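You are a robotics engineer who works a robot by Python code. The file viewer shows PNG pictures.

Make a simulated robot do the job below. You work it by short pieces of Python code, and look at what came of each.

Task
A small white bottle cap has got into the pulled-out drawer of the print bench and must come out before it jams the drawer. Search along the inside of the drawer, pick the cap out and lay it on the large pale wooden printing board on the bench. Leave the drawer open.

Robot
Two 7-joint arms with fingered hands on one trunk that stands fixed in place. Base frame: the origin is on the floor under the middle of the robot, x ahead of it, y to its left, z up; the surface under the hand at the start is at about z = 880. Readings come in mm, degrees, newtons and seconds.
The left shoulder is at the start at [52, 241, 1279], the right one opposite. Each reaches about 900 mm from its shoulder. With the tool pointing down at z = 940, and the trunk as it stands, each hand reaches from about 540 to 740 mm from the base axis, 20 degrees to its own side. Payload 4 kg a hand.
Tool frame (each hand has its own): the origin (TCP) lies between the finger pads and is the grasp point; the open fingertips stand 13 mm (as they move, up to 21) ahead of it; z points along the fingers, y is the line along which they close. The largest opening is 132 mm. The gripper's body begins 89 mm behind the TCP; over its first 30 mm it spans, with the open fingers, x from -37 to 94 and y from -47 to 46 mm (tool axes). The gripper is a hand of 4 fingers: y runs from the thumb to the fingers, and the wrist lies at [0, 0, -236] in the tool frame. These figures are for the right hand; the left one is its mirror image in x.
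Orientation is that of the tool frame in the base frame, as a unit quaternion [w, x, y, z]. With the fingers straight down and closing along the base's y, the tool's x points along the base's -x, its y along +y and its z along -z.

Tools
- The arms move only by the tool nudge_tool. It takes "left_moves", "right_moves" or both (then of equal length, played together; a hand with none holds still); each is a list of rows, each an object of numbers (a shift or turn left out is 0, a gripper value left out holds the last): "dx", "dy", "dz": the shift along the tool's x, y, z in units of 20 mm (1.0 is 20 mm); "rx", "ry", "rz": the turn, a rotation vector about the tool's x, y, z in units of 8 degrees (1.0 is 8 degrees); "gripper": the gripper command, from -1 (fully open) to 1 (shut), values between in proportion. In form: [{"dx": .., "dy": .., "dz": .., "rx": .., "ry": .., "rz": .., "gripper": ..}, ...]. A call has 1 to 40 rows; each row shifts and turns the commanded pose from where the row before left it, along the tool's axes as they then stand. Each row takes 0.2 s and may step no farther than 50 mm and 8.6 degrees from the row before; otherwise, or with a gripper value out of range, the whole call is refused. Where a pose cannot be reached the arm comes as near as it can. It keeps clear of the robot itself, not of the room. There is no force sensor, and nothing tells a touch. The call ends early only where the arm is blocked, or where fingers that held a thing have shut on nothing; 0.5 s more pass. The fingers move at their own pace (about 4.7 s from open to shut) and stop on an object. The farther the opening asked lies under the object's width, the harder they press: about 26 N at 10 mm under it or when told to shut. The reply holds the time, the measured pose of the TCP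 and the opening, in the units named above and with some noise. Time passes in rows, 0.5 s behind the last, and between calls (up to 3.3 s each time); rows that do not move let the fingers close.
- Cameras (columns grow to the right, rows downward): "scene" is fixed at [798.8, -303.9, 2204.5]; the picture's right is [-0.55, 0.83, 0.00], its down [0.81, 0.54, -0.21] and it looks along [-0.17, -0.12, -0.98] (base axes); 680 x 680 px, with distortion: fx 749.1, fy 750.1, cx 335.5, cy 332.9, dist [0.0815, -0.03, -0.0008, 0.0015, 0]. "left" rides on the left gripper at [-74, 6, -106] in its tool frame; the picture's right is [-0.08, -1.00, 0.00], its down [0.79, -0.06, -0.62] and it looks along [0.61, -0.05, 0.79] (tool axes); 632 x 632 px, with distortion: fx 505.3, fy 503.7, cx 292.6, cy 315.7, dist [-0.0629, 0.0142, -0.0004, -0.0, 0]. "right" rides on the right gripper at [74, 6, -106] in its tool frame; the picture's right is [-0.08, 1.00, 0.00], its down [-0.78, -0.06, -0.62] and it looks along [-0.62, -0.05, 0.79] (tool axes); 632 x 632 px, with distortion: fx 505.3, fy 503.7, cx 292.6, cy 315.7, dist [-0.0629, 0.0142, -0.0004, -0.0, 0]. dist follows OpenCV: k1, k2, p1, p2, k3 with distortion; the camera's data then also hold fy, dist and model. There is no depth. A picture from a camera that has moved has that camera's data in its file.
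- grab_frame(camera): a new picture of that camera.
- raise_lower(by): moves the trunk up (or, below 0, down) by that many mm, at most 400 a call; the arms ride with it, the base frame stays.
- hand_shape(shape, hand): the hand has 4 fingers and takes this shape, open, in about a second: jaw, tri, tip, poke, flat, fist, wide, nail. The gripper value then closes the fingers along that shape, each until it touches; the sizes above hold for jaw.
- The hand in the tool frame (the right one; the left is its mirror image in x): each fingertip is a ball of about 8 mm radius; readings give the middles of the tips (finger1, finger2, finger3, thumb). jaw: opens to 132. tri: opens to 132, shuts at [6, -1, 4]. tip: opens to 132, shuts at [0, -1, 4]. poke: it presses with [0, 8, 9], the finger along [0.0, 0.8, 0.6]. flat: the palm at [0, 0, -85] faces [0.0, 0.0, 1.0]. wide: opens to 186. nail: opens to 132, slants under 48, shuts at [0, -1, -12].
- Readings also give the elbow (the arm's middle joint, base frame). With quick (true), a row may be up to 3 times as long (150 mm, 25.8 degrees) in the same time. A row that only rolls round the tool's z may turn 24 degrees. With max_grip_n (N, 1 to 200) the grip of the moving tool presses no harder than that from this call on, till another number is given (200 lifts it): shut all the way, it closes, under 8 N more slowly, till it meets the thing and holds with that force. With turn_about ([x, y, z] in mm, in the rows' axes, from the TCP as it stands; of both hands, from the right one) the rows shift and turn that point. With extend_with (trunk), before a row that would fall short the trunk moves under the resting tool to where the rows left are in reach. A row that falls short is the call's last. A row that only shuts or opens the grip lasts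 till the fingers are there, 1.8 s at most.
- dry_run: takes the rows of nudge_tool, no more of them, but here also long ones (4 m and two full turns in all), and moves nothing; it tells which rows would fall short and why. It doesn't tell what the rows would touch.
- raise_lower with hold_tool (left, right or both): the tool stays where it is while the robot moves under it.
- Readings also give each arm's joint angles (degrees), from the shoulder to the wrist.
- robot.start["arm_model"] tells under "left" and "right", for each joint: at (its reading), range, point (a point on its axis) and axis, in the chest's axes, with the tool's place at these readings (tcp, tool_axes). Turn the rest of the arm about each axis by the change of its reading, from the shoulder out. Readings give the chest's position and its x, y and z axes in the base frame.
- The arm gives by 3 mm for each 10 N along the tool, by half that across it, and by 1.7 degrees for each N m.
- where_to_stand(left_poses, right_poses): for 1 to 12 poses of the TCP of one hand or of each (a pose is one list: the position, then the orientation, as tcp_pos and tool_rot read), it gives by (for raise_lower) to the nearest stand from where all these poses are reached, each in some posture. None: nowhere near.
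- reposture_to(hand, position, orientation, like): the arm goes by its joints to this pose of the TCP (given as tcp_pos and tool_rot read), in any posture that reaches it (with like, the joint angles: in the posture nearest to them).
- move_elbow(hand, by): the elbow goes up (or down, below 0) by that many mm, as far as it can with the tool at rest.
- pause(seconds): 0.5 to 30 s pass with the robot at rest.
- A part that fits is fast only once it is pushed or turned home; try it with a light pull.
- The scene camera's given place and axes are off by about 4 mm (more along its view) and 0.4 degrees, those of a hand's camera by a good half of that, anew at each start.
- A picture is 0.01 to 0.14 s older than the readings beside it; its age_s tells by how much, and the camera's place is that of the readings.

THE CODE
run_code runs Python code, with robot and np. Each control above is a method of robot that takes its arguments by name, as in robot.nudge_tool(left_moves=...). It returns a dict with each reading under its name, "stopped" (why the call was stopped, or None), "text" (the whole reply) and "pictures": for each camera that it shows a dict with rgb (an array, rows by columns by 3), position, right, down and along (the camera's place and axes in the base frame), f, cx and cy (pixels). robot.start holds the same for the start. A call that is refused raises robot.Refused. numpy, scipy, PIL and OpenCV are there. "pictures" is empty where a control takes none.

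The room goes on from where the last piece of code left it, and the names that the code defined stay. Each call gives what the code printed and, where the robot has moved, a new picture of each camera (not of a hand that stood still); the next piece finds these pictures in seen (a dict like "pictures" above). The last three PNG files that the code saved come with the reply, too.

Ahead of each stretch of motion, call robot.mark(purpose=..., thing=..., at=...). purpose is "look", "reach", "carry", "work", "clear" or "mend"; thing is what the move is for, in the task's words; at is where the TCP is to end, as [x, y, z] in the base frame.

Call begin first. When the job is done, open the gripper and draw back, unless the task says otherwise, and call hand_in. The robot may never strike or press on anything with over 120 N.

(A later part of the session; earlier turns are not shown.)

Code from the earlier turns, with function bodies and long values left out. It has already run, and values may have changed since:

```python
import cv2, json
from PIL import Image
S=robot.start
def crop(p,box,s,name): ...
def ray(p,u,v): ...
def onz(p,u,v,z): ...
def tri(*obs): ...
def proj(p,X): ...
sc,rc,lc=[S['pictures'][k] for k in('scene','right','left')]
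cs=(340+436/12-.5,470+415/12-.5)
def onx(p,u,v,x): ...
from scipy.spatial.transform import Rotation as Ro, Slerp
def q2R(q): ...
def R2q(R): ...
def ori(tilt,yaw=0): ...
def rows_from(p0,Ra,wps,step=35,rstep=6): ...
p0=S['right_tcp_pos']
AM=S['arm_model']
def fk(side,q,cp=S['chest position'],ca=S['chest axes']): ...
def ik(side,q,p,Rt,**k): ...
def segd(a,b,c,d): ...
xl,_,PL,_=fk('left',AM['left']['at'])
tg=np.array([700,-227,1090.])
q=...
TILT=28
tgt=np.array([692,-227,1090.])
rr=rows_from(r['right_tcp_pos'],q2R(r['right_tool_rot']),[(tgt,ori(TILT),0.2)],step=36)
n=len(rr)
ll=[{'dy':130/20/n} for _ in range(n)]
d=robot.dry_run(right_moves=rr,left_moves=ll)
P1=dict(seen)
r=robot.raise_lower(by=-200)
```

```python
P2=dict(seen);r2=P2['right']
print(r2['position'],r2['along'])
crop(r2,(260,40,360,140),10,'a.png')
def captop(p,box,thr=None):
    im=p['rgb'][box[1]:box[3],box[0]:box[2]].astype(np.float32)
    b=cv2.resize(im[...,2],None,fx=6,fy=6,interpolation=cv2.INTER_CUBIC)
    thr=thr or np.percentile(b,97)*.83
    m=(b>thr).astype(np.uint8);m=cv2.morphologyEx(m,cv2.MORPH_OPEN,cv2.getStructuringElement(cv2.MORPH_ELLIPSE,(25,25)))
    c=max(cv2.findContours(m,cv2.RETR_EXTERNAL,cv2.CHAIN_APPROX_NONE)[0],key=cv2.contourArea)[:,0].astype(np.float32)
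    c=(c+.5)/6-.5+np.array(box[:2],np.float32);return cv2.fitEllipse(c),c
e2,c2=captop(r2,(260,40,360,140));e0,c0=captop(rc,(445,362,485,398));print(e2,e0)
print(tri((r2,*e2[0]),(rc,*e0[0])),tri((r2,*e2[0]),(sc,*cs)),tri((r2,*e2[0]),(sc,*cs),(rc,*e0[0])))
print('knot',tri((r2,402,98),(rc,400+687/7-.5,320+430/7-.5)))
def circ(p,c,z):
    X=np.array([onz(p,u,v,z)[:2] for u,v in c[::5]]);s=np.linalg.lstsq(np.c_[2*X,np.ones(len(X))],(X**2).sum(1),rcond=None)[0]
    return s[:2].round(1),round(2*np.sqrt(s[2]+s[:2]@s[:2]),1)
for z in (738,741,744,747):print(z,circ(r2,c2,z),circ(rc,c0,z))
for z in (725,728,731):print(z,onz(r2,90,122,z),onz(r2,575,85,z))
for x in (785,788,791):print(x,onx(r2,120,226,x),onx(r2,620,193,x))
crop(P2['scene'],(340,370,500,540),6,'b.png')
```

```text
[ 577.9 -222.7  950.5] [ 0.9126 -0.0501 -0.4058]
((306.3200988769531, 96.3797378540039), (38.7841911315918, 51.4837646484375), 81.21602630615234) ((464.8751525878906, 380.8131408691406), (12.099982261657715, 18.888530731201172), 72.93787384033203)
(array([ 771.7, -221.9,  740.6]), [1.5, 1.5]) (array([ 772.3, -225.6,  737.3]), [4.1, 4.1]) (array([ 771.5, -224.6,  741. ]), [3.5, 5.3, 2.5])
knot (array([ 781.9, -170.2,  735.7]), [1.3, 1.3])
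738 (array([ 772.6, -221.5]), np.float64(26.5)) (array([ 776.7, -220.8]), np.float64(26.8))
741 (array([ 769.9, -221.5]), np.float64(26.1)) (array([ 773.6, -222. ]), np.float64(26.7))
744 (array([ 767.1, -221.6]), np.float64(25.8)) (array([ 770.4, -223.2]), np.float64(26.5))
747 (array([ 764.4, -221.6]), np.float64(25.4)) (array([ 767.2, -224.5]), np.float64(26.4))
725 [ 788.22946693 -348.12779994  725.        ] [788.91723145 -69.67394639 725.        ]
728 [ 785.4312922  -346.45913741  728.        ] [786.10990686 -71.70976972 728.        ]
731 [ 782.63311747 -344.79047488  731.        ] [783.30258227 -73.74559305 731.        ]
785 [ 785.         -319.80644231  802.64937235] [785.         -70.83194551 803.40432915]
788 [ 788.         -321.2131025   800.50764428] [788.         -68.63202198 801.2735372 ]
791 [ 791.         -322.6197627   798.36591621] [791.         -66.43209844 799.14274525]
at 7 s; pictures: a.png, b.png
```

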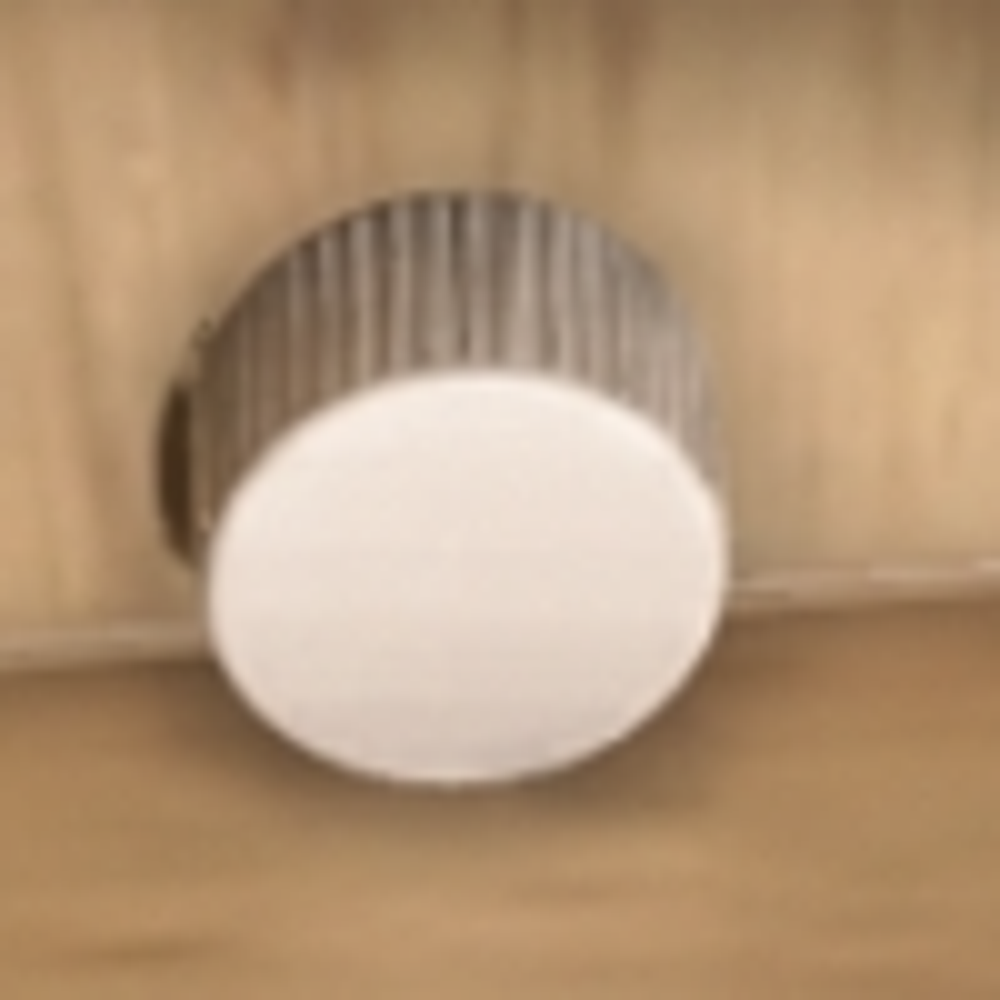

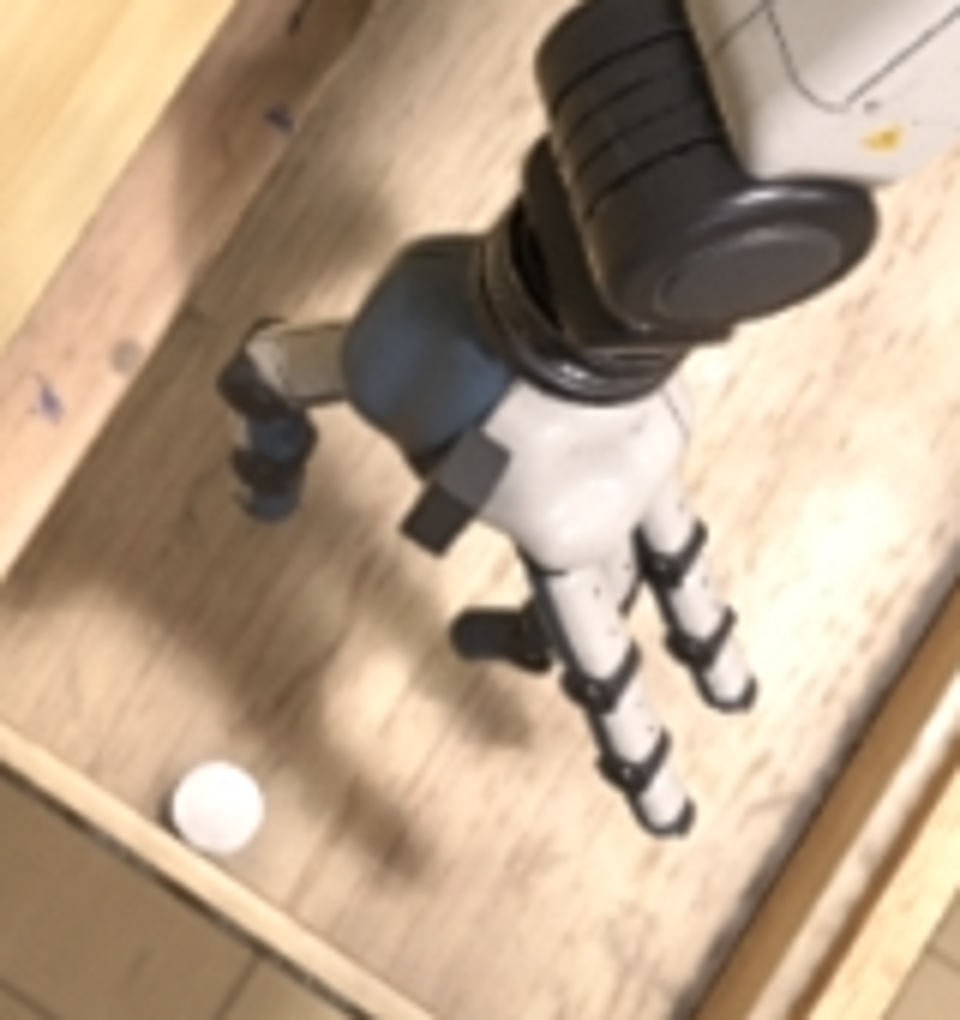

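```python
print(onx(r2,306,58.7,757),onx(r2,307.5,76.5,757))
RG=ori(28,7);zt=RG.apply([0,0,1])
G=np.array([770,-221.5,736.])-4.5*zt
pre=G-40*zt
robot.mark(purpose='reach',thing='white bottle cap',at=G.round(1).tolist())
g=1-2*44/132
rr=rows_from(r['right_tcp_pos'],q2R(r['right_tool_rot']),[(pre,RG,g)],step=22)
d=robot.dry_run(right_moves=rr+[{'dz':2.2}]);print(d['text'])
if d['text'].startswith('every row'):
    r=robot.nudge_tool(right_moves=rr);print(pre,R2q(RG));print(r['text'])
```

```text
[ 757.         -220.43518815  727.74083517] [ 757.         -220.31969389  740.78125348]
every row is in reach
right fingertips at the last pose, as now bent (base frame): [[732.0, -124.0, 734.0], [768.0, -186.0, 731.0], [773.0, -119.0, 755.0], [776.0, -257.0, 733.0]]
[ 749.26423741 -224.0460315   775.29116788] [0.2414706624982103, -0.05923513700606284, 0.9684859291560908, 0.014768978407863833]
t: 9.0
left_tcp_pos: [452.1, 46.0, 942.1]
left_tool_rot: [-0.001, -0.001, 1.0, 0.001]
left_grip_width: 131.8
left_shape: jaw
left_fingertips: [[-23.1, 74.4, 5.1], [-0.3, 74.3, 4.1], [23.1, 74.0, 5.1], [0.6, -76.2, 3.8]]
left_joint angles: [147.9, 23.8, 73.2, 121.1, 118.2, 73.7, -1.8]
left_elbow: [418.0, 351.7, 1256.3]
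right_tcp_pos: [749.5, -224.2, 775.1]
right_tool_rot: [0.241, -0.06, 0.969, 0.016]
right_grip_width: 43.7
right_shape: tip
right_fingertips: [[23.2, 103.2, -13.0], [-0.1, 30.0, 4.6], [-22.9, 102.9, -13.6], [0.3, -31.1, 4.1]]
right_joint angles: [146.1, -1.9, -1.4, 92.6, -124.4, 6.2, 30.1]
right_elbow: [447.1, -227.7, 1238.3]
right joints allow a turn about the tool's z of: [160.0, -240.0]
trunk travel left (down, up): [-90.0, 261.0]
chest position: [128.9, 0.6, 1079.9]
chest axes: [[0.9259, 0.0, -0.3777], [0.0, 1.0, 0.0001], [0.3777, -0.0001, 0.9259]]
at 9 s; pictures: scene, right
```

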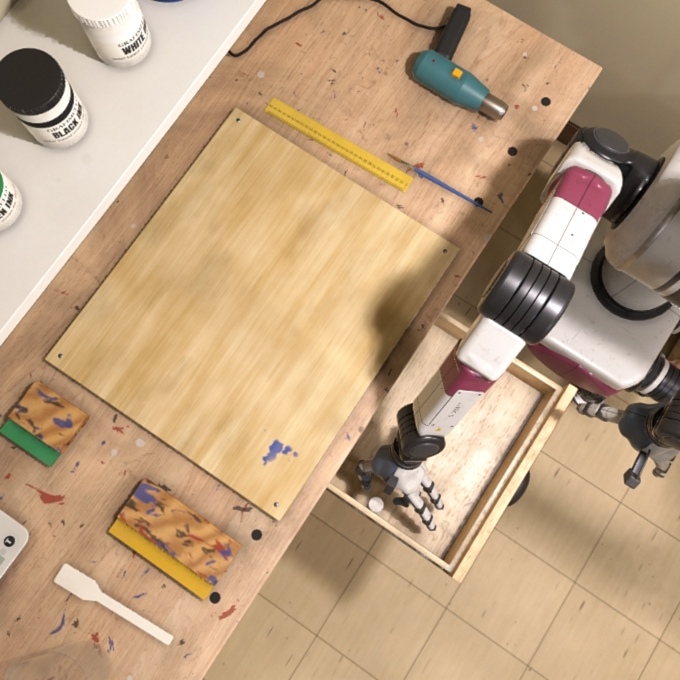

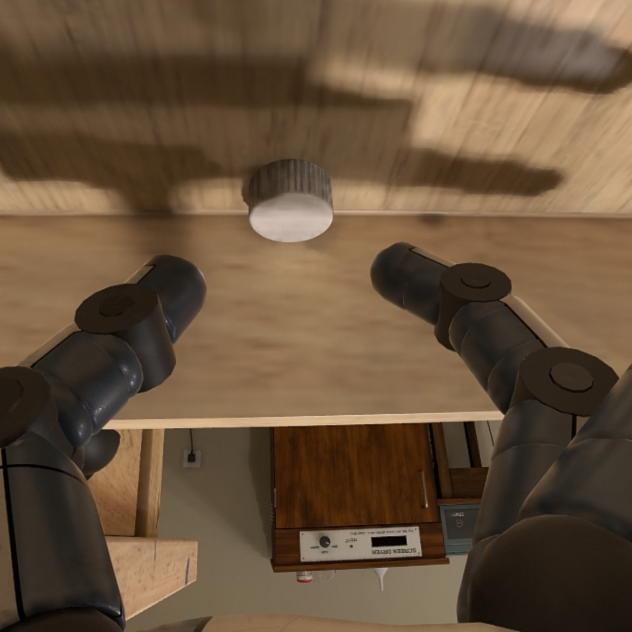

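```python
P3=dict(seen);r3=P3['right']
Rn=q2R(r['right_tool_rot']);pn=np.array(r['right_tcp_pos'])
tips=pn+Rn.apply(r['right_fingertips']);print(tips,proj(r3,tips))
from PIL import ImageDraw
box=(130,140,450,330);s=4
im=Image.fromarray(r3['rgb']).crop(box);im=im.resize((im.width*s,im.height*s),Image.BICUBIC);D=ImageDraw.Draw(im)
a=np.linspace(0,2*np.pi,40)
for z in (727.5,740.6):
    for u,v in proj(r3,np.c_[770.2+13.1*np.cos(a),-221.5+13.1*np.sin(a),0*a+z]):
        x,y=(u+.5-box[0])*s,(v+.5-box[1])*s;D.ellipse((x-1,y-1,x+1,y+1),fill='red')
for t in tips[[1,3]]:
    u,v=proj(r3,t)[0];rad=8*505/((t-r3['position'])@r3['along'])*s
    x,y=(u+.5-box[0])*s,(v+.5-box[1])*s;D.ellipse((x-rad,y-rad,x+rad,y+rad),outline='lime')
im.save('a.png')
print(tri((r3,290.7,216.7),(r2,*e2[0])),tri((r3,290.7,216.7),(r2,*e2[0]),(rc,*e0[0])))
print('knot',tri((r3,432,219),(r2,402,98)))
for x in (784,787,790):print(onx(r3,300,416,x),onx(r3,150,214,x))
```

```text
[[ 710.33356786 -125.09004714  775.92935924]
 [ 748.00896735 -194.14488389  771.1456584 ]
 [ 750.51001381 -120.4231658   798.05928037]
 [ 754.99502167 -254.84742881  771.27248851]] [[782.54042238 202.52474444]
 [407.30348579 272.09270405]
 [693.39621356 366.28104233]
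 [173.84645679 287.32777169]]
(array([ 775. , -221.5,  734.8]), [0.1, 0.1]) (array([ 774.9, -221.3,  736.5]), [1.3, 1.0, 2.3])
knot (array([ 789.9, -167.3,  725.3]), [0.2, 0.2])
[ 784.         -220.85025693  799.75554112] [ 784.         -270.25429995  727.0646295 ]
[ 787.         -220.61272843  799.07741864] [ 787.         -271.01550547  724.91701419]
[ 790.         -220.37519993  798.39929615] [ 790.         -271.776711    722.76939888]
at 9 s; pictures: a.png
```

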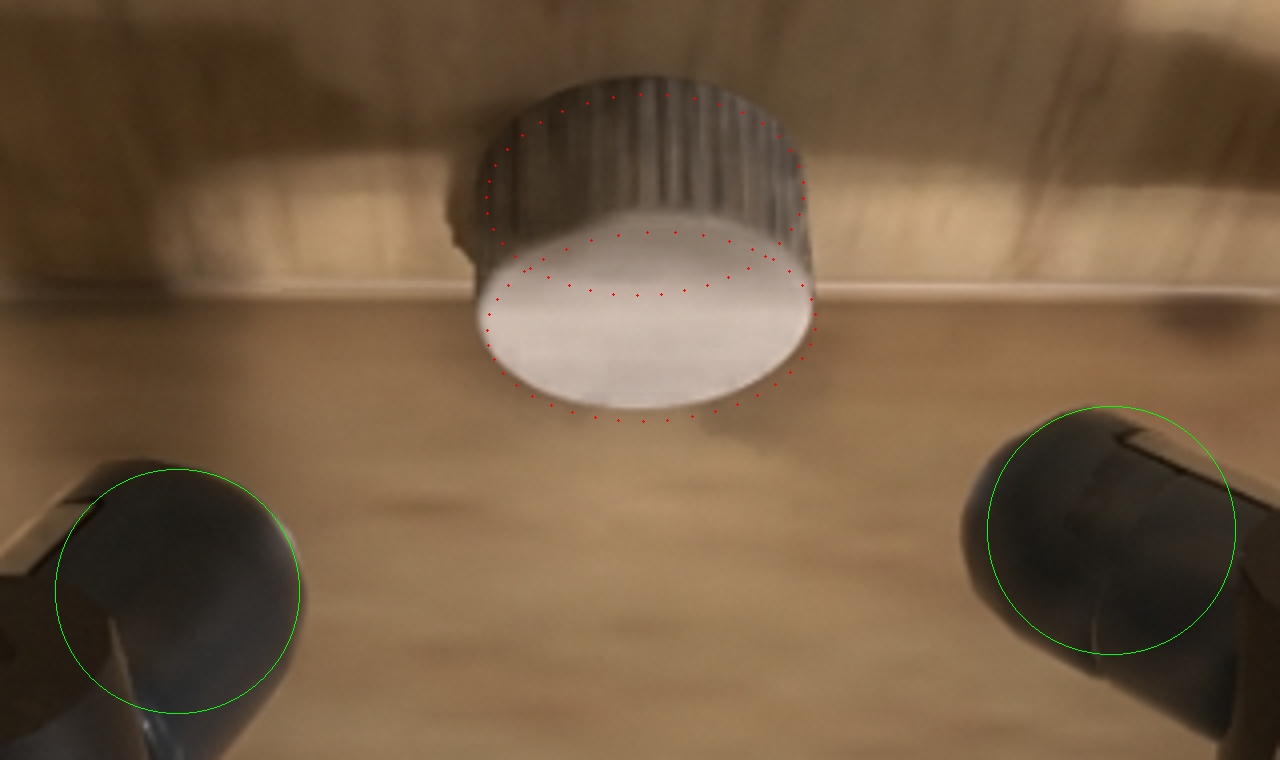

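```python
from scipy.optimize import least_squares
from scipy.ndimage import map_coordinates, gaussian_filter
fr=[robot.grab_frame(camera='right') for _ in range(3)]
for f in fr: p=f['pictures']['right'];print(p['position'],p['along'],p['age_s'])
print(r3['position'],r3['along'])
r3b=fr[-1]['pictures']['right']
def edge(p,ell,w=4,n=72,ch=2):
    (cx,cy),(A,B),an=ell;an=np.radians(an);im=gaussian_filter(p['rgb'][...,ch].astype(float),.6);out=[]
    for t in np.linspace(0,2*np.pi,n,endpoint=False):
        Rm=np.array([[np.cos(an),-np.sin(an)],[np.sin(an),np.cos(an)]])
        q=Rm@[A/2*np.cos(t),B/2*np.sin(t)]+[cx,cy];nn=Rm@[B*np.cos(t),A*np.sin(t)];nn/=np.linalg.norm(nn)
        ss=np.arange(-w,w,.1);v=map_coordinates(im,[q[1]+ss*nn[1],q[0]+ss*nn[0]],order=3)
        out.append(q+ss[np.argmin(np.gradient(v))]*nn)
    return np.array(out)
k3=edge(r3b,((290.7,216.7),(83,49),-2));k2=edge(r2,e2,3);k0=edge(rc,e0,2);ks=edge(sc,(cs,(15,15),0),2)
for k in(k3,k2,k0,ks):print(cv2.fitEllipse(k.astype(np.float32)))
for z in (734,736,738,740,742):print(z,[circ(p,np.repeat(k,5,0),z) for p,k in((r3b,k3),(r2,k2),(rc,k0),(sc,ks))])
# feature matches between hand views
views=[rc,P1['right'],r2,r3b]
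sift=cv2.SIFT_create(contrastThreshold=0.015)
F=[sift.detectAndCompute(cv2.cvtColor(v['rgb'],cv2.COLOR_RGB2GRAY),None) for v in views]
M=[]
for i in range(4):
  for j in range(i+1,4):
    c=0
    for m,n_ in cv2.BFMatcher().knnMatch(F[i][1],F[j][1],k=2):
        if m.distance<.72*n_.distance:
            a=F[i][0][m.queryIdx].pt;b=F[j][0][m.trainIdx].pt
            if np.hypot(a[0]-b[0],a[1]-b[1])<8: continue
            X,_=tri((views[i],*a),(views[j],*b))
            if (X-views[j]['position'])@views[j]['along']>130 and X[2]>-150 and np.linalg.norm(proj(views[j],X)[0]-b)<3: M.append((i,a,j,b,X));c+=1
    print(i,j,c)
print([m[4] for m in M if m[0]==2 and m[4][0]<800])
```

```text
[ 635.6 -232.6  833.3] [ 0.9111  0.0667 -0.407 ] 0.046
[ 635.6 -232.6  833.3] [ 0.9111  0.0667 -0.407 ] 0.046
[ 635.6 -232.6  833.3] [ 0.9111  0.0667 -0.407 ] 0.046
[ 635.6 -232.6  833.3] [ 0.9111  0.0667 -0.407 ]
((291.4739074707031, 217.28623962402344), (48.5791130065918, 83.3616714477539), 85.48860931396484)
((306.17608642578125, 97.2241439819336), (41.077335357666016, 52.15688705444336), 82.97562408447266)
((464.69390869140625, 381.02960205078125), (13.081768989562988, 19.629579544067383), 73.64016723632812)
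((375.86920166015625, 504.06842041015625), (14.68588638305664, 14.861456871032715), 130.39913940429688)
734 [(array([ 777.5, -221.1]), np.float64(28.2)), (array([ 776.9, -221.6]), np.float64(28.1)), (array([ 781.4, -219.4]), np.float64(28.7)), (array([ 772. , -229.5]), np.float64(27.7))]
736 [(array([ 774.7, -221.4]), np.float64(27.6)), (array([ 775.1, -221.6]), np.float64(27.9)), (array([ 779.3, -220.2]), np.float64(28.6)), (array([ 772. , -229.6]), np.float64(27.6))]
738 [(array([ 771.8, -221.6]), np.float64(27.0)), (array([ 773.2, -221.6]), np.float64(27.6)), (array([ 777.2, -221. ]), np.float64(28.5)), (array([ 772. , -229.7]), np.float64(27.6))]
740 [(array([ 769. , -221.8]), np.float64(26.5)), (array([ 771.4, -221.6]), np.float64(27.4)), (array([ 775.1, -221.8]), np.float64(28.4)), (array([ 772.1, -229.8]), np.float64(27.6))]
742 [(array([ 766.1, -222.1]), np.float64(25.9)), (array([ 769.6, -221.6]), np.float64(27.1)), (array([ 773. , -222.6]), np.float64(28.3)), (array([ 772.1, -229.9]), np.float64(27.5))]
0 1 11
0 2 3
0 3 0
1 2 55
1 3 32
2 3 41
[array([ 791. , -321.3,  720.5]), array([ 784.8, -305.7,  719.8]), array([ 789.2, -305.9,  719.5]), array([ 788.4, -184.6,  721.6]), array([ 756.6, -119.4,  721.8]), array([782.7, -93.7, 721.6]), array([784.9, -91.5, 721.9])]
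at 9 s; pictures: none, as the robot has not moved
```

```python
def adj(p,d):
    C=np.array([p['right'],p['down'],p['along']]).T;q=dict(p)
    C2=C@Ro.from_rotvec(np.radians(d[3:6])).as_matrix()
    q['position']=p['position']+C@d[:3];q['right'],q['down'],q['along']=C2.T;return q
def rays(p,uv):
    K=np.array([[p['f'],0,p['cx']],[0,p['fy'],p['cy']],[0,0,1.]])
    xy=cv2.undistortPoints(np.array(uv,float).reshape(-1,1,2),K,np.array(p['dist'],float))[:,0]
    d=xy[:,:1]*p['right']+xy[:,1:]*p['down']+p['along'];return d/np.linalg.norm(d,axis=1)[:,None]
grp={}
for i,a,j,b,X in M: grp.setdefault((i,j),[]).append(a+b)
def res(x):
    cap=x[:4];V=[adj(v,x[4:10]+x[16+6*i:22+6*i]) for i,v in enumerate(views)];s_=adj(sc,x[10:16])
    o=[x[4:7]/2.2,x[7:10]/.22,x[10:13]/5,x[13:16]/.4,(x[16:].reshape(4,6)/[.3,.3,.3,.08,.08,.08]).ravel()]
    for p,k in((V[3],k3),(V[2],k2),(V[0],k0),(s_,ks)):
        d=rays(p,k[::4]);t=(cap[2]-p['position'][2])/d[:,2];X=p['position']+d*t[:,None]
        o.append((np.linalg.norm(X[:,:2]-cap[:2],axis=1)-cap[3])*p['f']/t/.8)
    for (i,j),ab in grp.items():
        ab=np.array(ab);da=rays(V[i],ab[:,:2]);db=rays(V[j],ab[:,2:]);n=np.cross(V[j]['position']-V[i]['position'],da);n/=np.linalg.norm(n,axis=1)[:,None]
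        o.append((n*db).sum(1)*505/.6)
    return np.concatenate(o)
x0=np.zeros(40);x0[:4]=[774,-221,736,13.8]
so=least_squares(res,x0,loss='soft_l1');x=so.x;print(x[:16].round(2),np.sqrt(np.diag(np.linalg.inv(so.jac.T@so.jac)))[:10].round(2))
V=[adj(v,x[4:10]+x[16+6*i:22+6*i]) for i,v in enumerate(views)]
print([tri((V[i],*a),(V[j],*b))[0] for i,a,j,b,X in M if i==2 and X[0]<800])
print(onx(V[3],292,158.3,x[0]-x[3]),onx(V[2],306,58.7,x[0]-x[3]),onz(V[3],150,214,722.5))
print(proj(V[3],tips[[1,3]]))
print('board screw',tri((V[0],375,520),(V[1],115.5,181.5)),'hole',tri((V[0],372,532),(V[1],143,212)))
print([tri((V[i],*a),(V[j],*b))[0] for i,a,j,b,X in M if i==0 and j==1])
sA=adj(sc,x[10:16])
print(tri((sA,444.5,251),(V[0],393,112)),tri((sA,459,248),(V[0],421,80)),tri((sA,277,520),(V[0],388,527),(V[1],148,194)))
```

```text
[ 7.7634e+02 -2.2168e+02  7.3412e+02  1.3990e+01 -1.9000e-01  1.0000e-02
  4.8000e-01  2.1000e-01 -5.0000e-02  8.0000e-02  7.5000e-01  1.2600e+00
 -5.7000e-01 -2.6000e-01  1.3000e-01 -2.0000e-02] [2.06 2.08 2.13 0.1  2.02 2.01 1.73 0.13 0.09 0.13]
[array([ 790.3, -321.3,  720.2]), array([ 784.1, -305.7,  719.5]), array([ 788.6, -305.9,  719.1]), array([ 789.6, -184.6,  719.9]), array([ 757.8, -118.9,  720.4]), array([784.1, -93.1, 720.2]), array([786.2, -90.9, 720.5])]
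[ 762.35114143 -221.61115773  720.29580128] [ 762.35114143 -220.40724689  720.5780975 ] [ 789.2232742  -271.95923442  722.5       ]
[[409.17405277 273.62092174]
 [174.94788887 289.21666339]]
board screw (array([ 873.5, -372.1,  893.1]), [0.1, 0.1]) hole (array([ 934.5, -373. ,  877.7]), [0.1, 0.1])
[array([ 959.2, -494.2,  891.2]), array([ 960.2, -480.9,  896.8]), array([ 963.1, -475.3,  900. ]), array([ 960.4, -439.1,  886.3]), array([ 962.8, -427.5,  876.2]), array([ 959.4, -407.7,  891.8]), array([ 872.5, -373.6,  893.9]), array([2449.4,   -6.7,  365.4]), array([2033.6,  142.7,    5.8]), array([2013.3,  150.9,  -17.1]), array([ 2.1081e+03,  2.0660e+02, -2.0000e+00])]
(array([ 332.6, -370.9,  893.8]), [0.5, 0.5]) (array([ 312.7, -352.1,  892. ]), [0.6, 0.6]) (array([ 893.5, -354.1,  892.6]), [1.5, 1.0, 1.3])
at 9 s; pictures: none, as the robot has not moved
```

```python
G=np.array([775.7,-221.0,729.9])-4.4*zt
robot.mark(purpose='reach',thing='white bottle cap',at=G.round(1).tolist())
rr=rows_from(pre,RG,[(G-10*zt,RG,None,14),(G,RG,None,6)])
r=robot.nudge_tool(right_moves=rr);print(G);print(r['text'])
```

```text
[ 773.64972235 -221.25174244  733.78496941]
t: 10.5
left_tcp_pos: [452.5, 46.7, 942.9]
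left_tool_rot: [-0.001, -0.001, 1.0, 0.001]
left_grip_width: 131.8
left_shape: jaw
left_fingertips: [[-23.1, 74.4, 5.1], [-0.3, 74.3, 4.1], [23.1, 74.0, 5.1], [0.6, -76.2, 3.8]]
left_joint angles: [147.7, 23.8, 73.1, 121.0, 118.2, 73.6, -1.8]
left_elbow: [416.6, 352.8, 1252.3]
right_tcp_pos: [772.2, -220.6, 736.4]
right_tool_rot: [0.242, -0.06, 0.968, 0.014]
right_grip_width: 44.0
right_shape: tip
right_fingertips: [[23.2, 103.2, -13.0], [-0.1, 30.0, 4.6], [-22.9, 102.9, -13.6], [0.3, -31.7, 2.9]]
right_joint angles: [138.1, -3.8, -3.5, 83.6, -122.9, 7.8, 30.9]
right_elbow: [468.6, -218.9, 1197.0]
right joints allow a turn about the tool's z of: [150.0, -240.0]
trunk travel left (down, up): [-90.0, 261.0]
chest position: [126.9, 0.5, 1079.9]
chest axes: [[0.9266, -0.0001, -0.376], [0.0, 1.0, -0.0002], [0.376, 0.0002, 0.9266]]
at 10 s; pictures: scene, right
```

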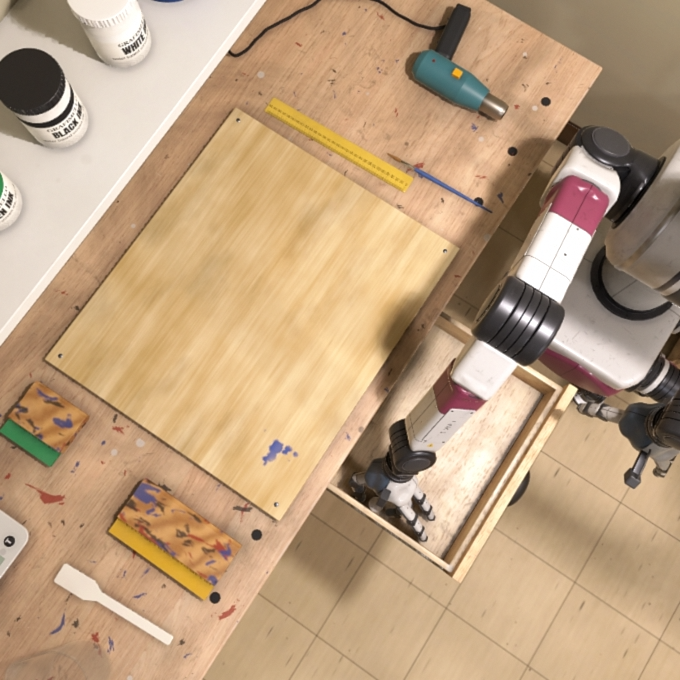

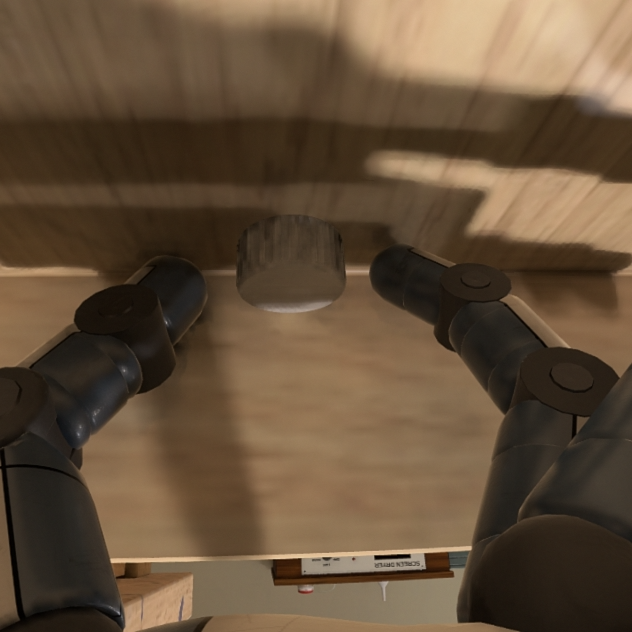

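```python
P4=dict(seen);r4=P4['right']
Rn=q2R(r['right_tool_rot']);pn=np.array(r['right_tcp_pos'])
tips=pn+Rn.apply(r['right_fingertips']);print(tips)
V4=adj(r4,x[4:10])
box=(110,180,470,350);s=4
g_=(np.clip(r4['rgb']/150.,0,1)**.7*255).astype(np.uint8)
im=Image.fromarray(g_).crop(box);im=im.resize((im.width*s,im.height*s),Image.BICUBIC);D=ImageDraw.Draw(im)
a=np.linspace(0,2*np.pi,40)
for z in (720.3,x[2]):
    for u,v in proj(V4,np.c_[x[0]+14*np.cos(a),x[1]+14*np.sin(a),0*a+z]):
        X_,Y_=(u+.5-box[0])*s,(v+.5-box[1])*s;D.ellipse((X_-1,Y_-1,X_+1,Y_+1),fill='red')
im.save('a.png')
k4=edge(r4,((291.5,287),(108,50),-2),4)
print(cv2.fitEllipse(k4.astype(np.float32)))
for z in (732,733,734,735,736):print(z,circ(V4,np.repeat(k4,5,0),z))
Image.fromarray(np.dstack([g_[...,2],(np.clip(r3['rgb'][...,2]/150.,0,1)**.7*255).astype(np.uint8),g_[...,2]])).resize((1264,1264),Image.BICUBIC).save('b.png')
crop(P4['scene'],(320,420,470,570),7,'c.png')
```

```text
[[ 733.11881559 -121.4535722   736.75620182]
 [ 770.74595711 -190.55853366  732.32985759]
 [ 773.24039368 -116.7392898   758.97543927]
 [ 777.19144193 -251.92910273  733.76128255]]
((292.40533447265625, 286.5160827636719), (52.85976791381836, 102.39362335205078), 87.15924072265625)
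732 (array([ 779.5, -221.7]), np.float64(29.0))
733 (array([ 777.6, -221.8]), np.float64(28.5))
734 (array([ 775.6, -222. ]), np.float64(28.1))
735 (array([ 773.7, -222.1]), np.float64(27.6))
736 (array([ 771.7, -222.2]), np.float64(27.1))
at 10 s; pictures: a.png, b.png, c.png
```

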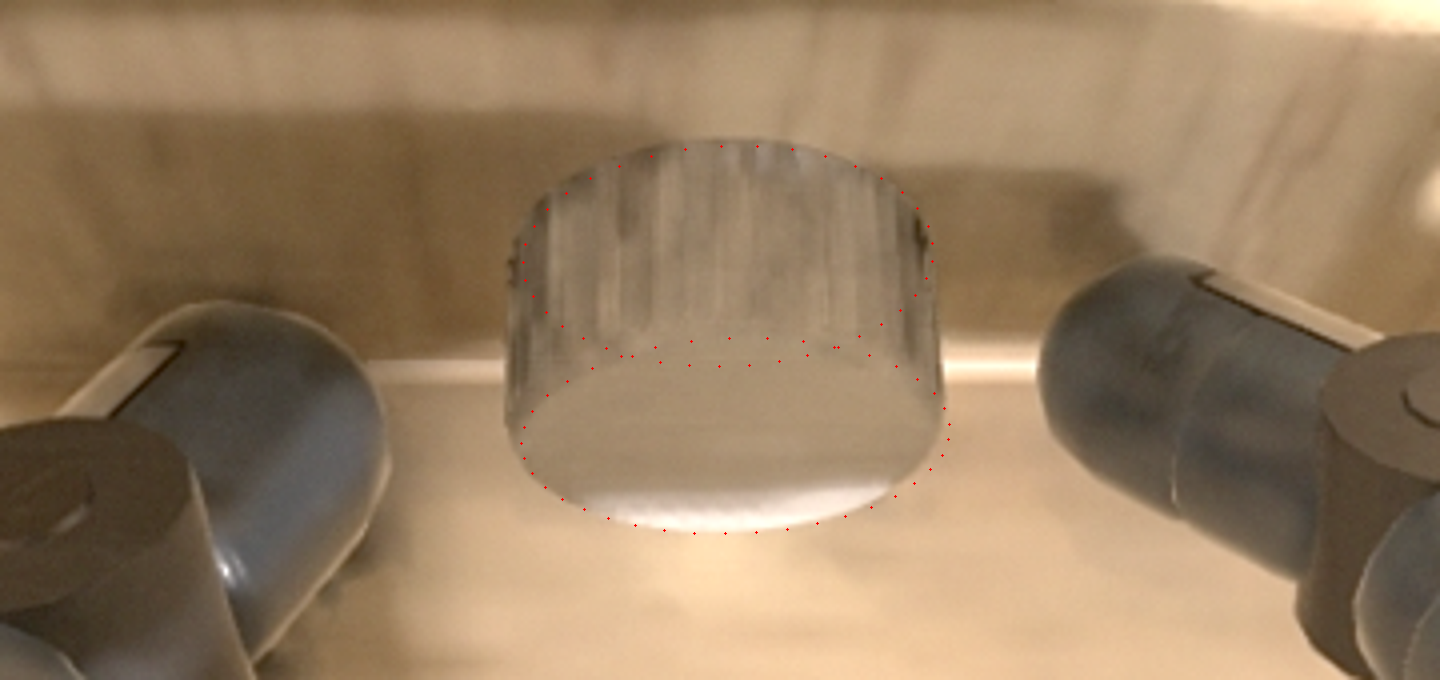

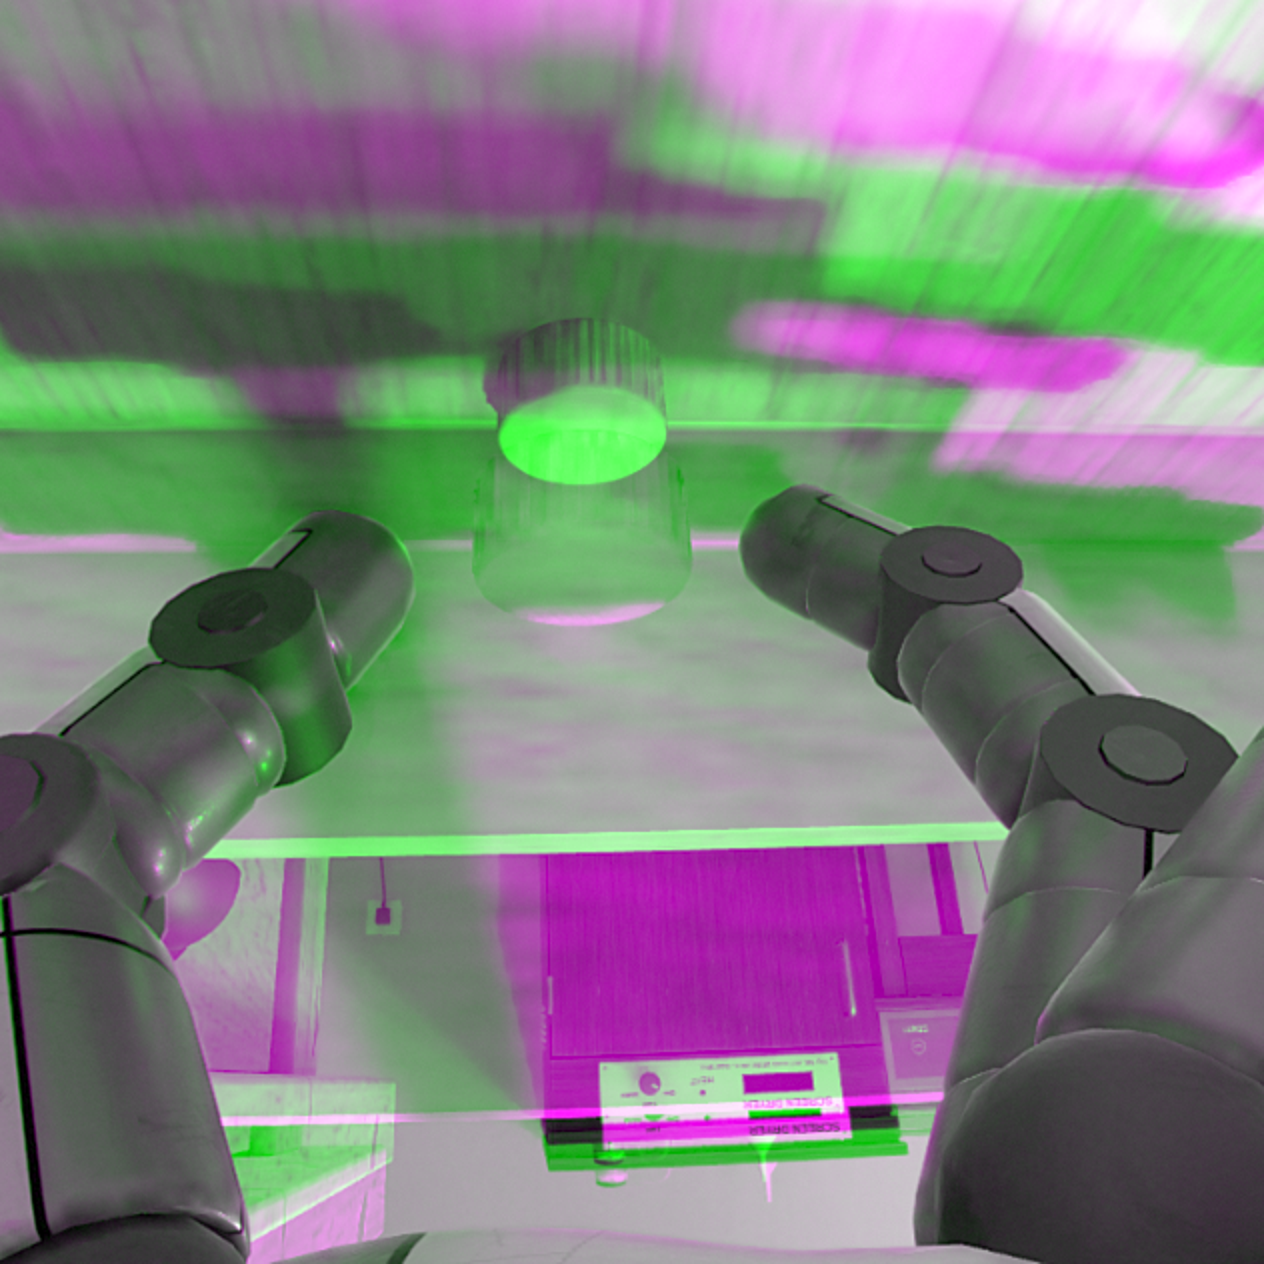

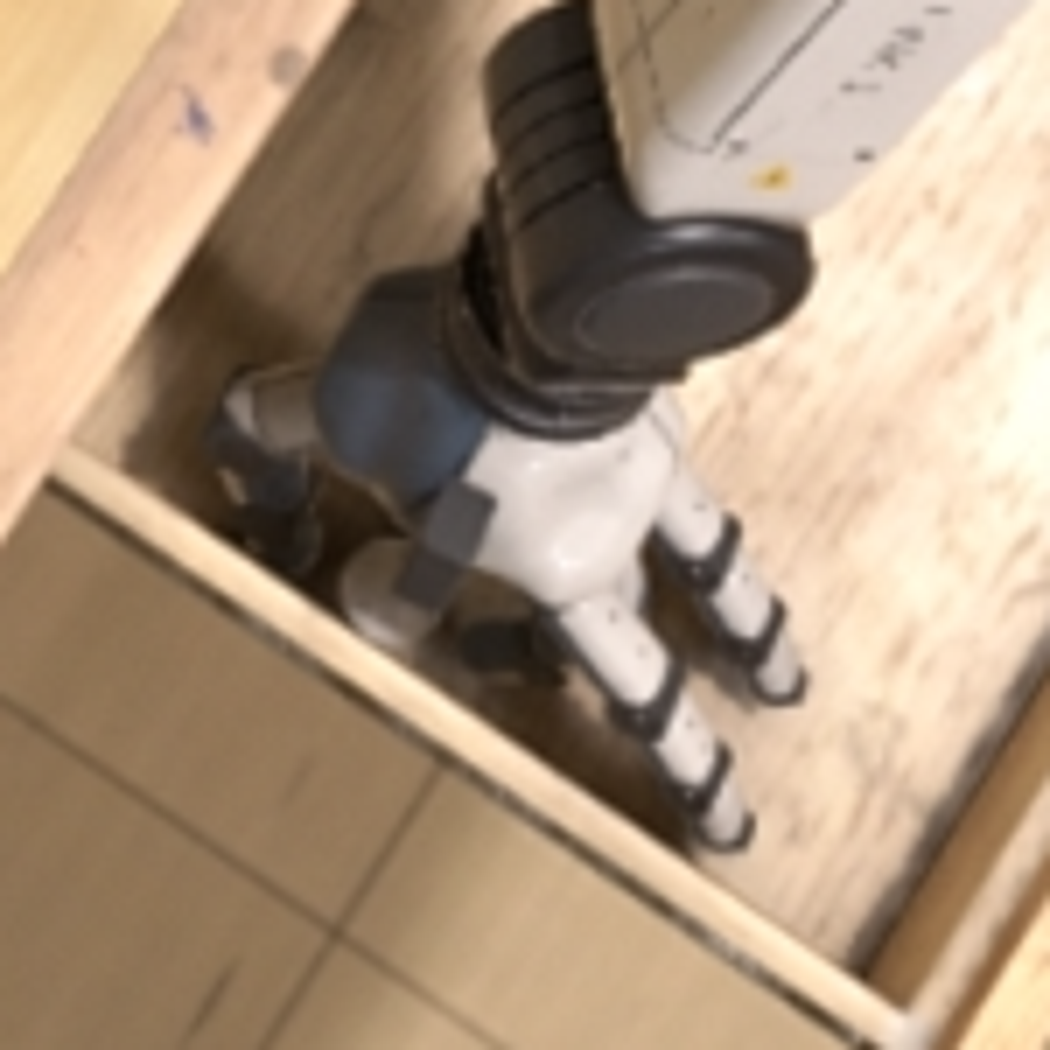

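```python
robot.mark(purpose='reach',thing='white bottle cap',at=(G-zt).round(1).tolist())
r=robot.nudge_tool(right_moves=[{'dz':-0.05,'gripper':1},{'gripper':1},{'gripper':1}],max_grip_n=10);print(r['text'])
```

```text
t: 11.5
left_tcp_pos: [452.7, 46.6, 943.0]
left_tool_rot: [-0.001, -0.001, 1.0, 0.001]
left_grip_width: 131.8
left_shape: jaw
left_fingertips: [[-23.1, 74.4, 5.1], [-0.3, 74.3, 4.1], [23.1, 74.0, 5.1], [0.6, -76.2, 3.8]]
left_joint angles: [147.8, 23.8, 73.2, 121.1, 118.2, 73.7, -1.8]
left_elbow: [416.6, 352.8, 1252.3]
right_tcp_pos: [772.3, -220.7, 736.6]
right_tool_rot: [0.242, -0.058, 0.968, 0.013]
right_grip_width: 33.2
right_shape: tip
right_fingertips: [[23.2, 103.2, -13.0], [-0.2, 19.1, 5.5], [-22.9, 102.9, -13.6], [-0.3, -29.5, 4.3]]
right_joint angles: [138.3, -4.0, -3.6, 83.8, -122.8, 7.7, 31.0]
right_elbow: [468.1, -218.1, 1196.4]
right joints allow a turn about the tool's z of: [150.0, -240.0]
trunk travel left (down, up): [-90.0, 261.0]
chest position: [127.4, 0.5, 1079.6]
chest axes: [[0.9261, -0.0001, -0.3773], [0.0, 1.0, -0.0002], [0.3773, 0.0002, 0.9261]]
at 12 s; pictures: scene, right
```

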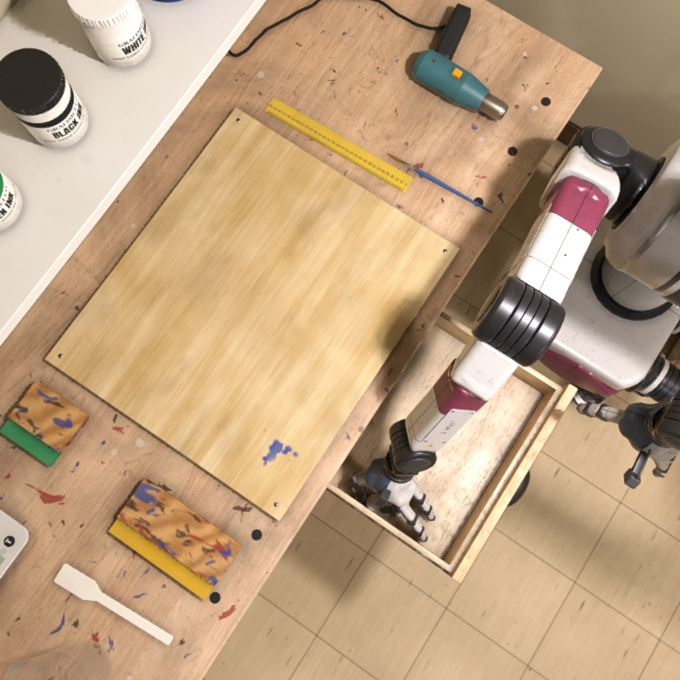

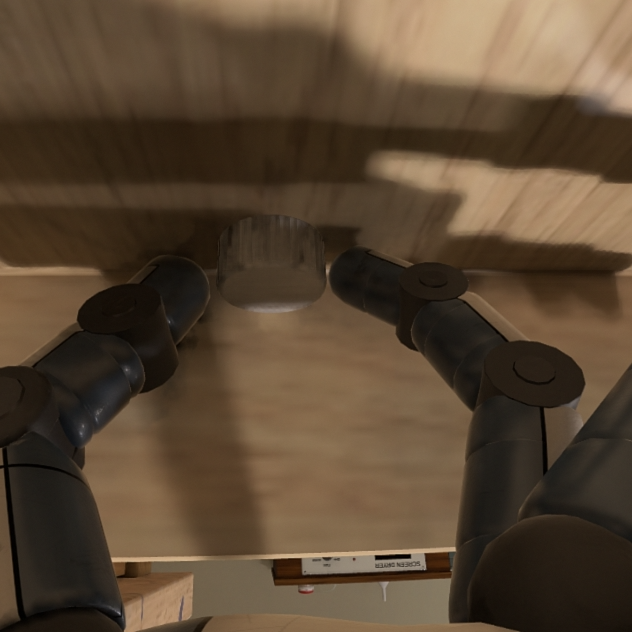

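```python
def show(r): print({k:v for k,v in r.items() if k.startswith('right_') or k in('t','stopped','chest position')})
f=robot.grab_frame(camera='right');show(f)
def zoom(p,name,box=(110,180,470,350),s=4):
    g_=(np.clip(p['rgb']/170.,0,1)**.7*255).astype(np.uint8)
    im=Image.fromarray(g_).crop(box);im.resize((im.width*s,im.height*s),Image.BICUBIC).save(name)
zoom(f['pictures']['right'],'a.png')
```

```text
{'stopped': None}
at 12 s; pictures: a.png
```

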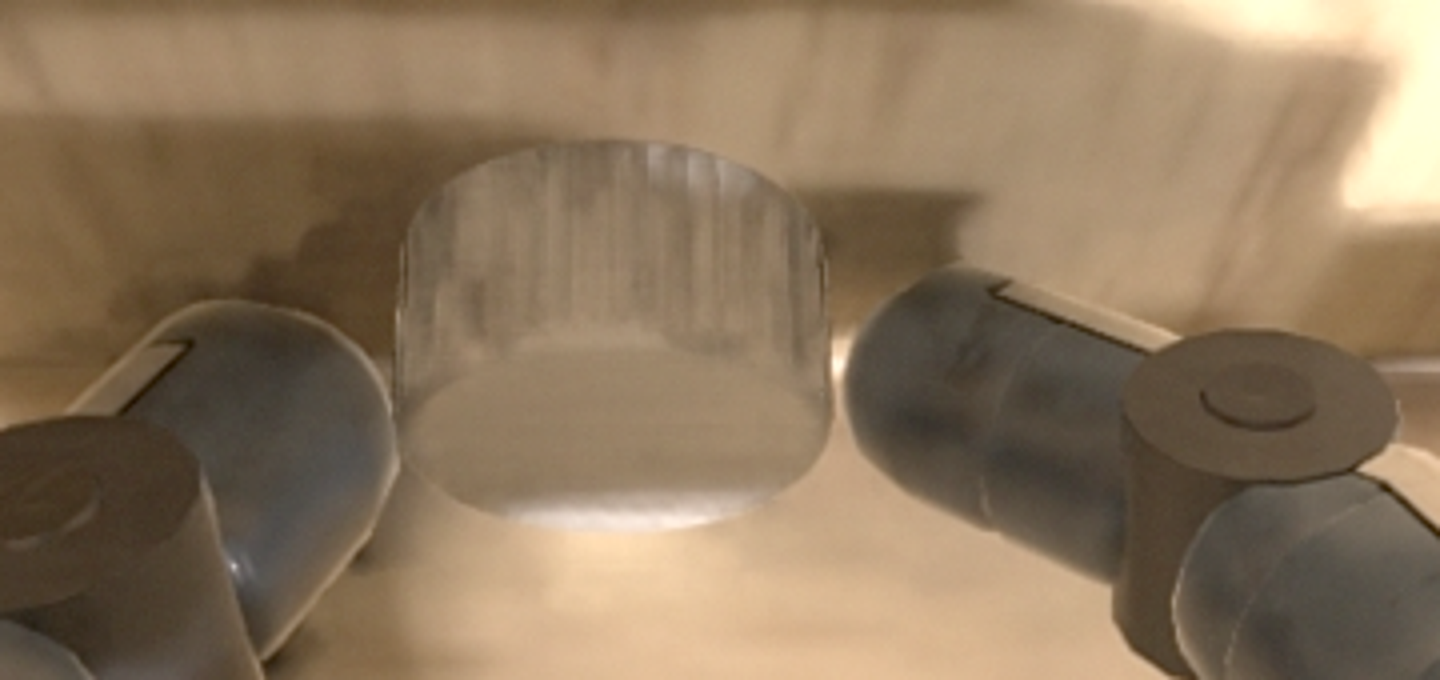

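```python
pn=np.array(r['right_tcp_pos'])
L1=pn+[-12,0,36]
robot.mark(purpose='carry',thing='white bottle cap',at=L1.round(1).tolist())
rr=rows_from(pn,RG,[(pn+[-3,0,8],RG,None,5),(L1,RG,None,10)])
r=robot.nudge_tool(right_moves=rr);show(r);print(L1)
zoom(robot.grab_frame(camera='right')['pictures']['right'],'a.png')
```

```text
{'stopped': None, 't': 13.2, 'right_tcp_pos': [762.3, -221.7, 770.6], 'right_tool_rot': [0.242, -0.059, 0.968, 0.016], 'right_grip_width': 25.7, 'right_shape': 'tip', 'right_fingertips': [[23.0, 86.2, 0.3], [0.4, 12.9, 4.5], [-22.1, 86.1, 0.0], [0.1, -29.0, 2.5]], 'right_joint angles': [144.5, -3.4, -2.8, 89.2, -126.5, 8.2, 33.7], 'right_elbow': [452.3, -220.7, 1224.5], 'chest position': [128.4, -0.3, 1077.9]}
[ 760.3 -220.7  772.6]
at 13 s; pictures: scene, right, a.png
```

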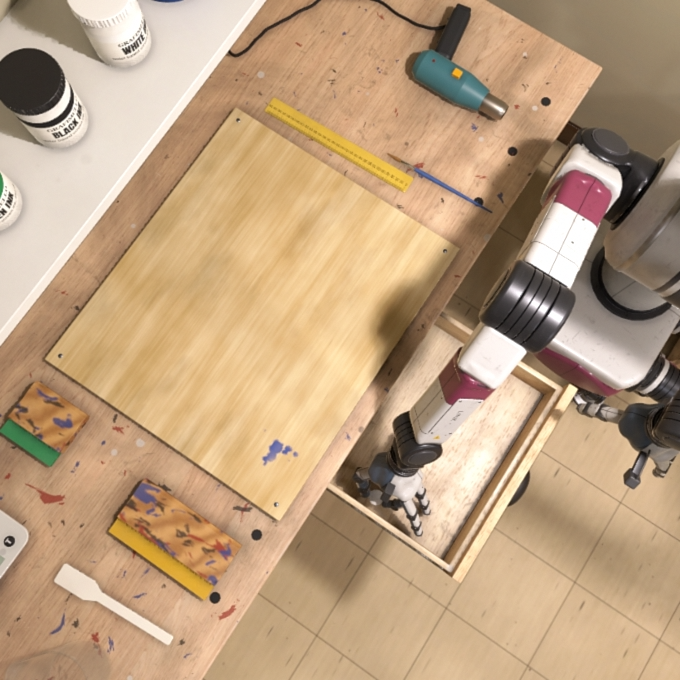

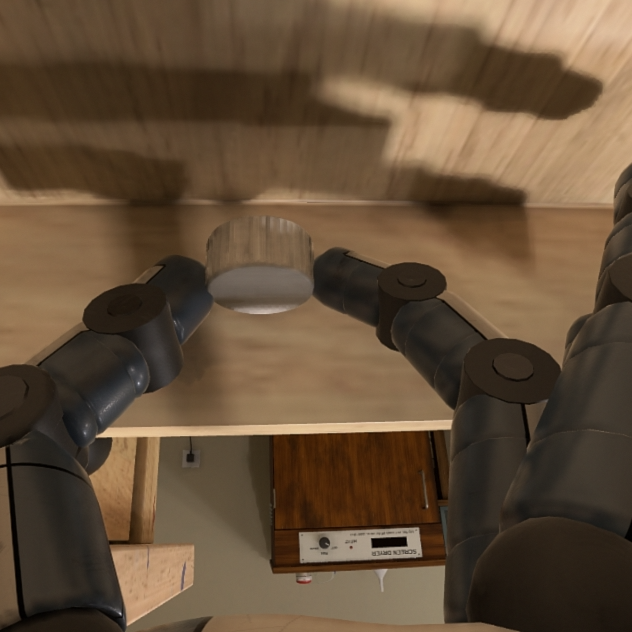

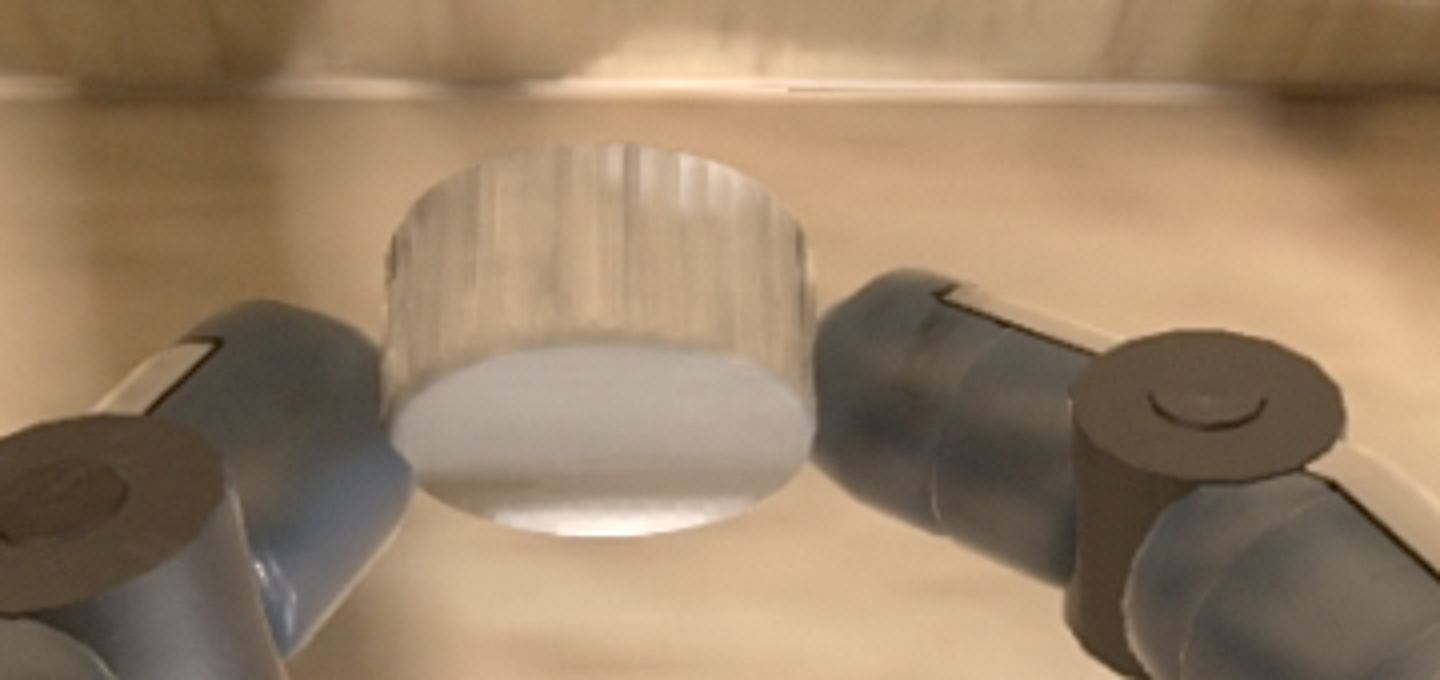

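```python
from scipy.interpolate import splprep, splev
cmd=G-zt+[-12,0,36]
RP=Ro.from_euler('z',-5,degrees=True)*Ro.from_euler('x',5,degrees=True)*ori(27,0)
print(RP.apply(r['right_fingertips']).round(1))
H=np.array([725,-490,935.])
pts=np.array([cmd,[750,-220,835],[742,-228,900],[737,-270,950],[732,-350,968],[728,-435,960],H])
tck,_=splprep(pts.T,s=0,k=3);dense=np.array(splev(np.linspace(0,1,400),tck)).T
sl=np.r_[0,np.cumsum(np.linalg.norm(np.diff(dense,axis=0),axis=1))]
n=19;tt=np.linspace(0,1,n+1)[1:];ss=(0.35*tt+0.65*(3*tt**2-2*tt**3))
SL=Slerp([0,1],Ro.concatenate([RG,RP]))
wps=[([np.interp(s*sl[-1],sl,dense[:,k]) for k in range(3)],SL(np.clip((s-.25)/.75,0,1)),None,50) for s in ss]
rr=rows_from(cmd,RG,wps)
d=robot.dry_run(right_moves=rr+rows_from(H,RP,[(H-[0,0,28],RP,None),(H+[-25,0,50],RP,None)]));print(d['text'])
if d['text'].startswith('every row'):
    robot.mark(purpose='carry',thing='white bottle cap',at=[725,-490,909])
    r=robot.nudge_tool(right_moves=rr);show(r)
```

```text
[[-12.7  88.2  -3.2]
 [  2.8  13.   -3.1]
 [ 27.   82.9  17.5]
 [ -1.5 -28.7  -4.8]]
every row is in reach
right fingertips at the last pose, as now bent (base frame): [[689.0, -401.0, 982.0], [705.0, -476.0, 981.0], [729.0, -407.0, 1002.0], [701.0, -518.0, 979.0]]
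{'stopped': 'stopped in row 5 (right hand): the held thing left the tool; the commanded pose is now the measured one', 't': 14.4, 'right_tcp_pos': [751.7, -219.6, 837.9], 'right_tool_rot': [0.242, -0.059, 0.968, 0.016], 'right_grip_width': 8.4, 'right_shape': 'tip', 'right_fingertips': [[23.2, 99.0, -8.5], [0.3, 3.9, 3.6], [-22.8, 99.0, -9.0], [0.3, -19.2, 2.4]], 'right_joint angles': [153.9, -8.7, -7.5, 94.2, -125.0, 15.8, 36.6], 'right_elbow': [422.8, -192.1, 1272.7], 'chest position': [127.9, -0.3, 1078.1]}
at 15 s; pictures: scene, right
```

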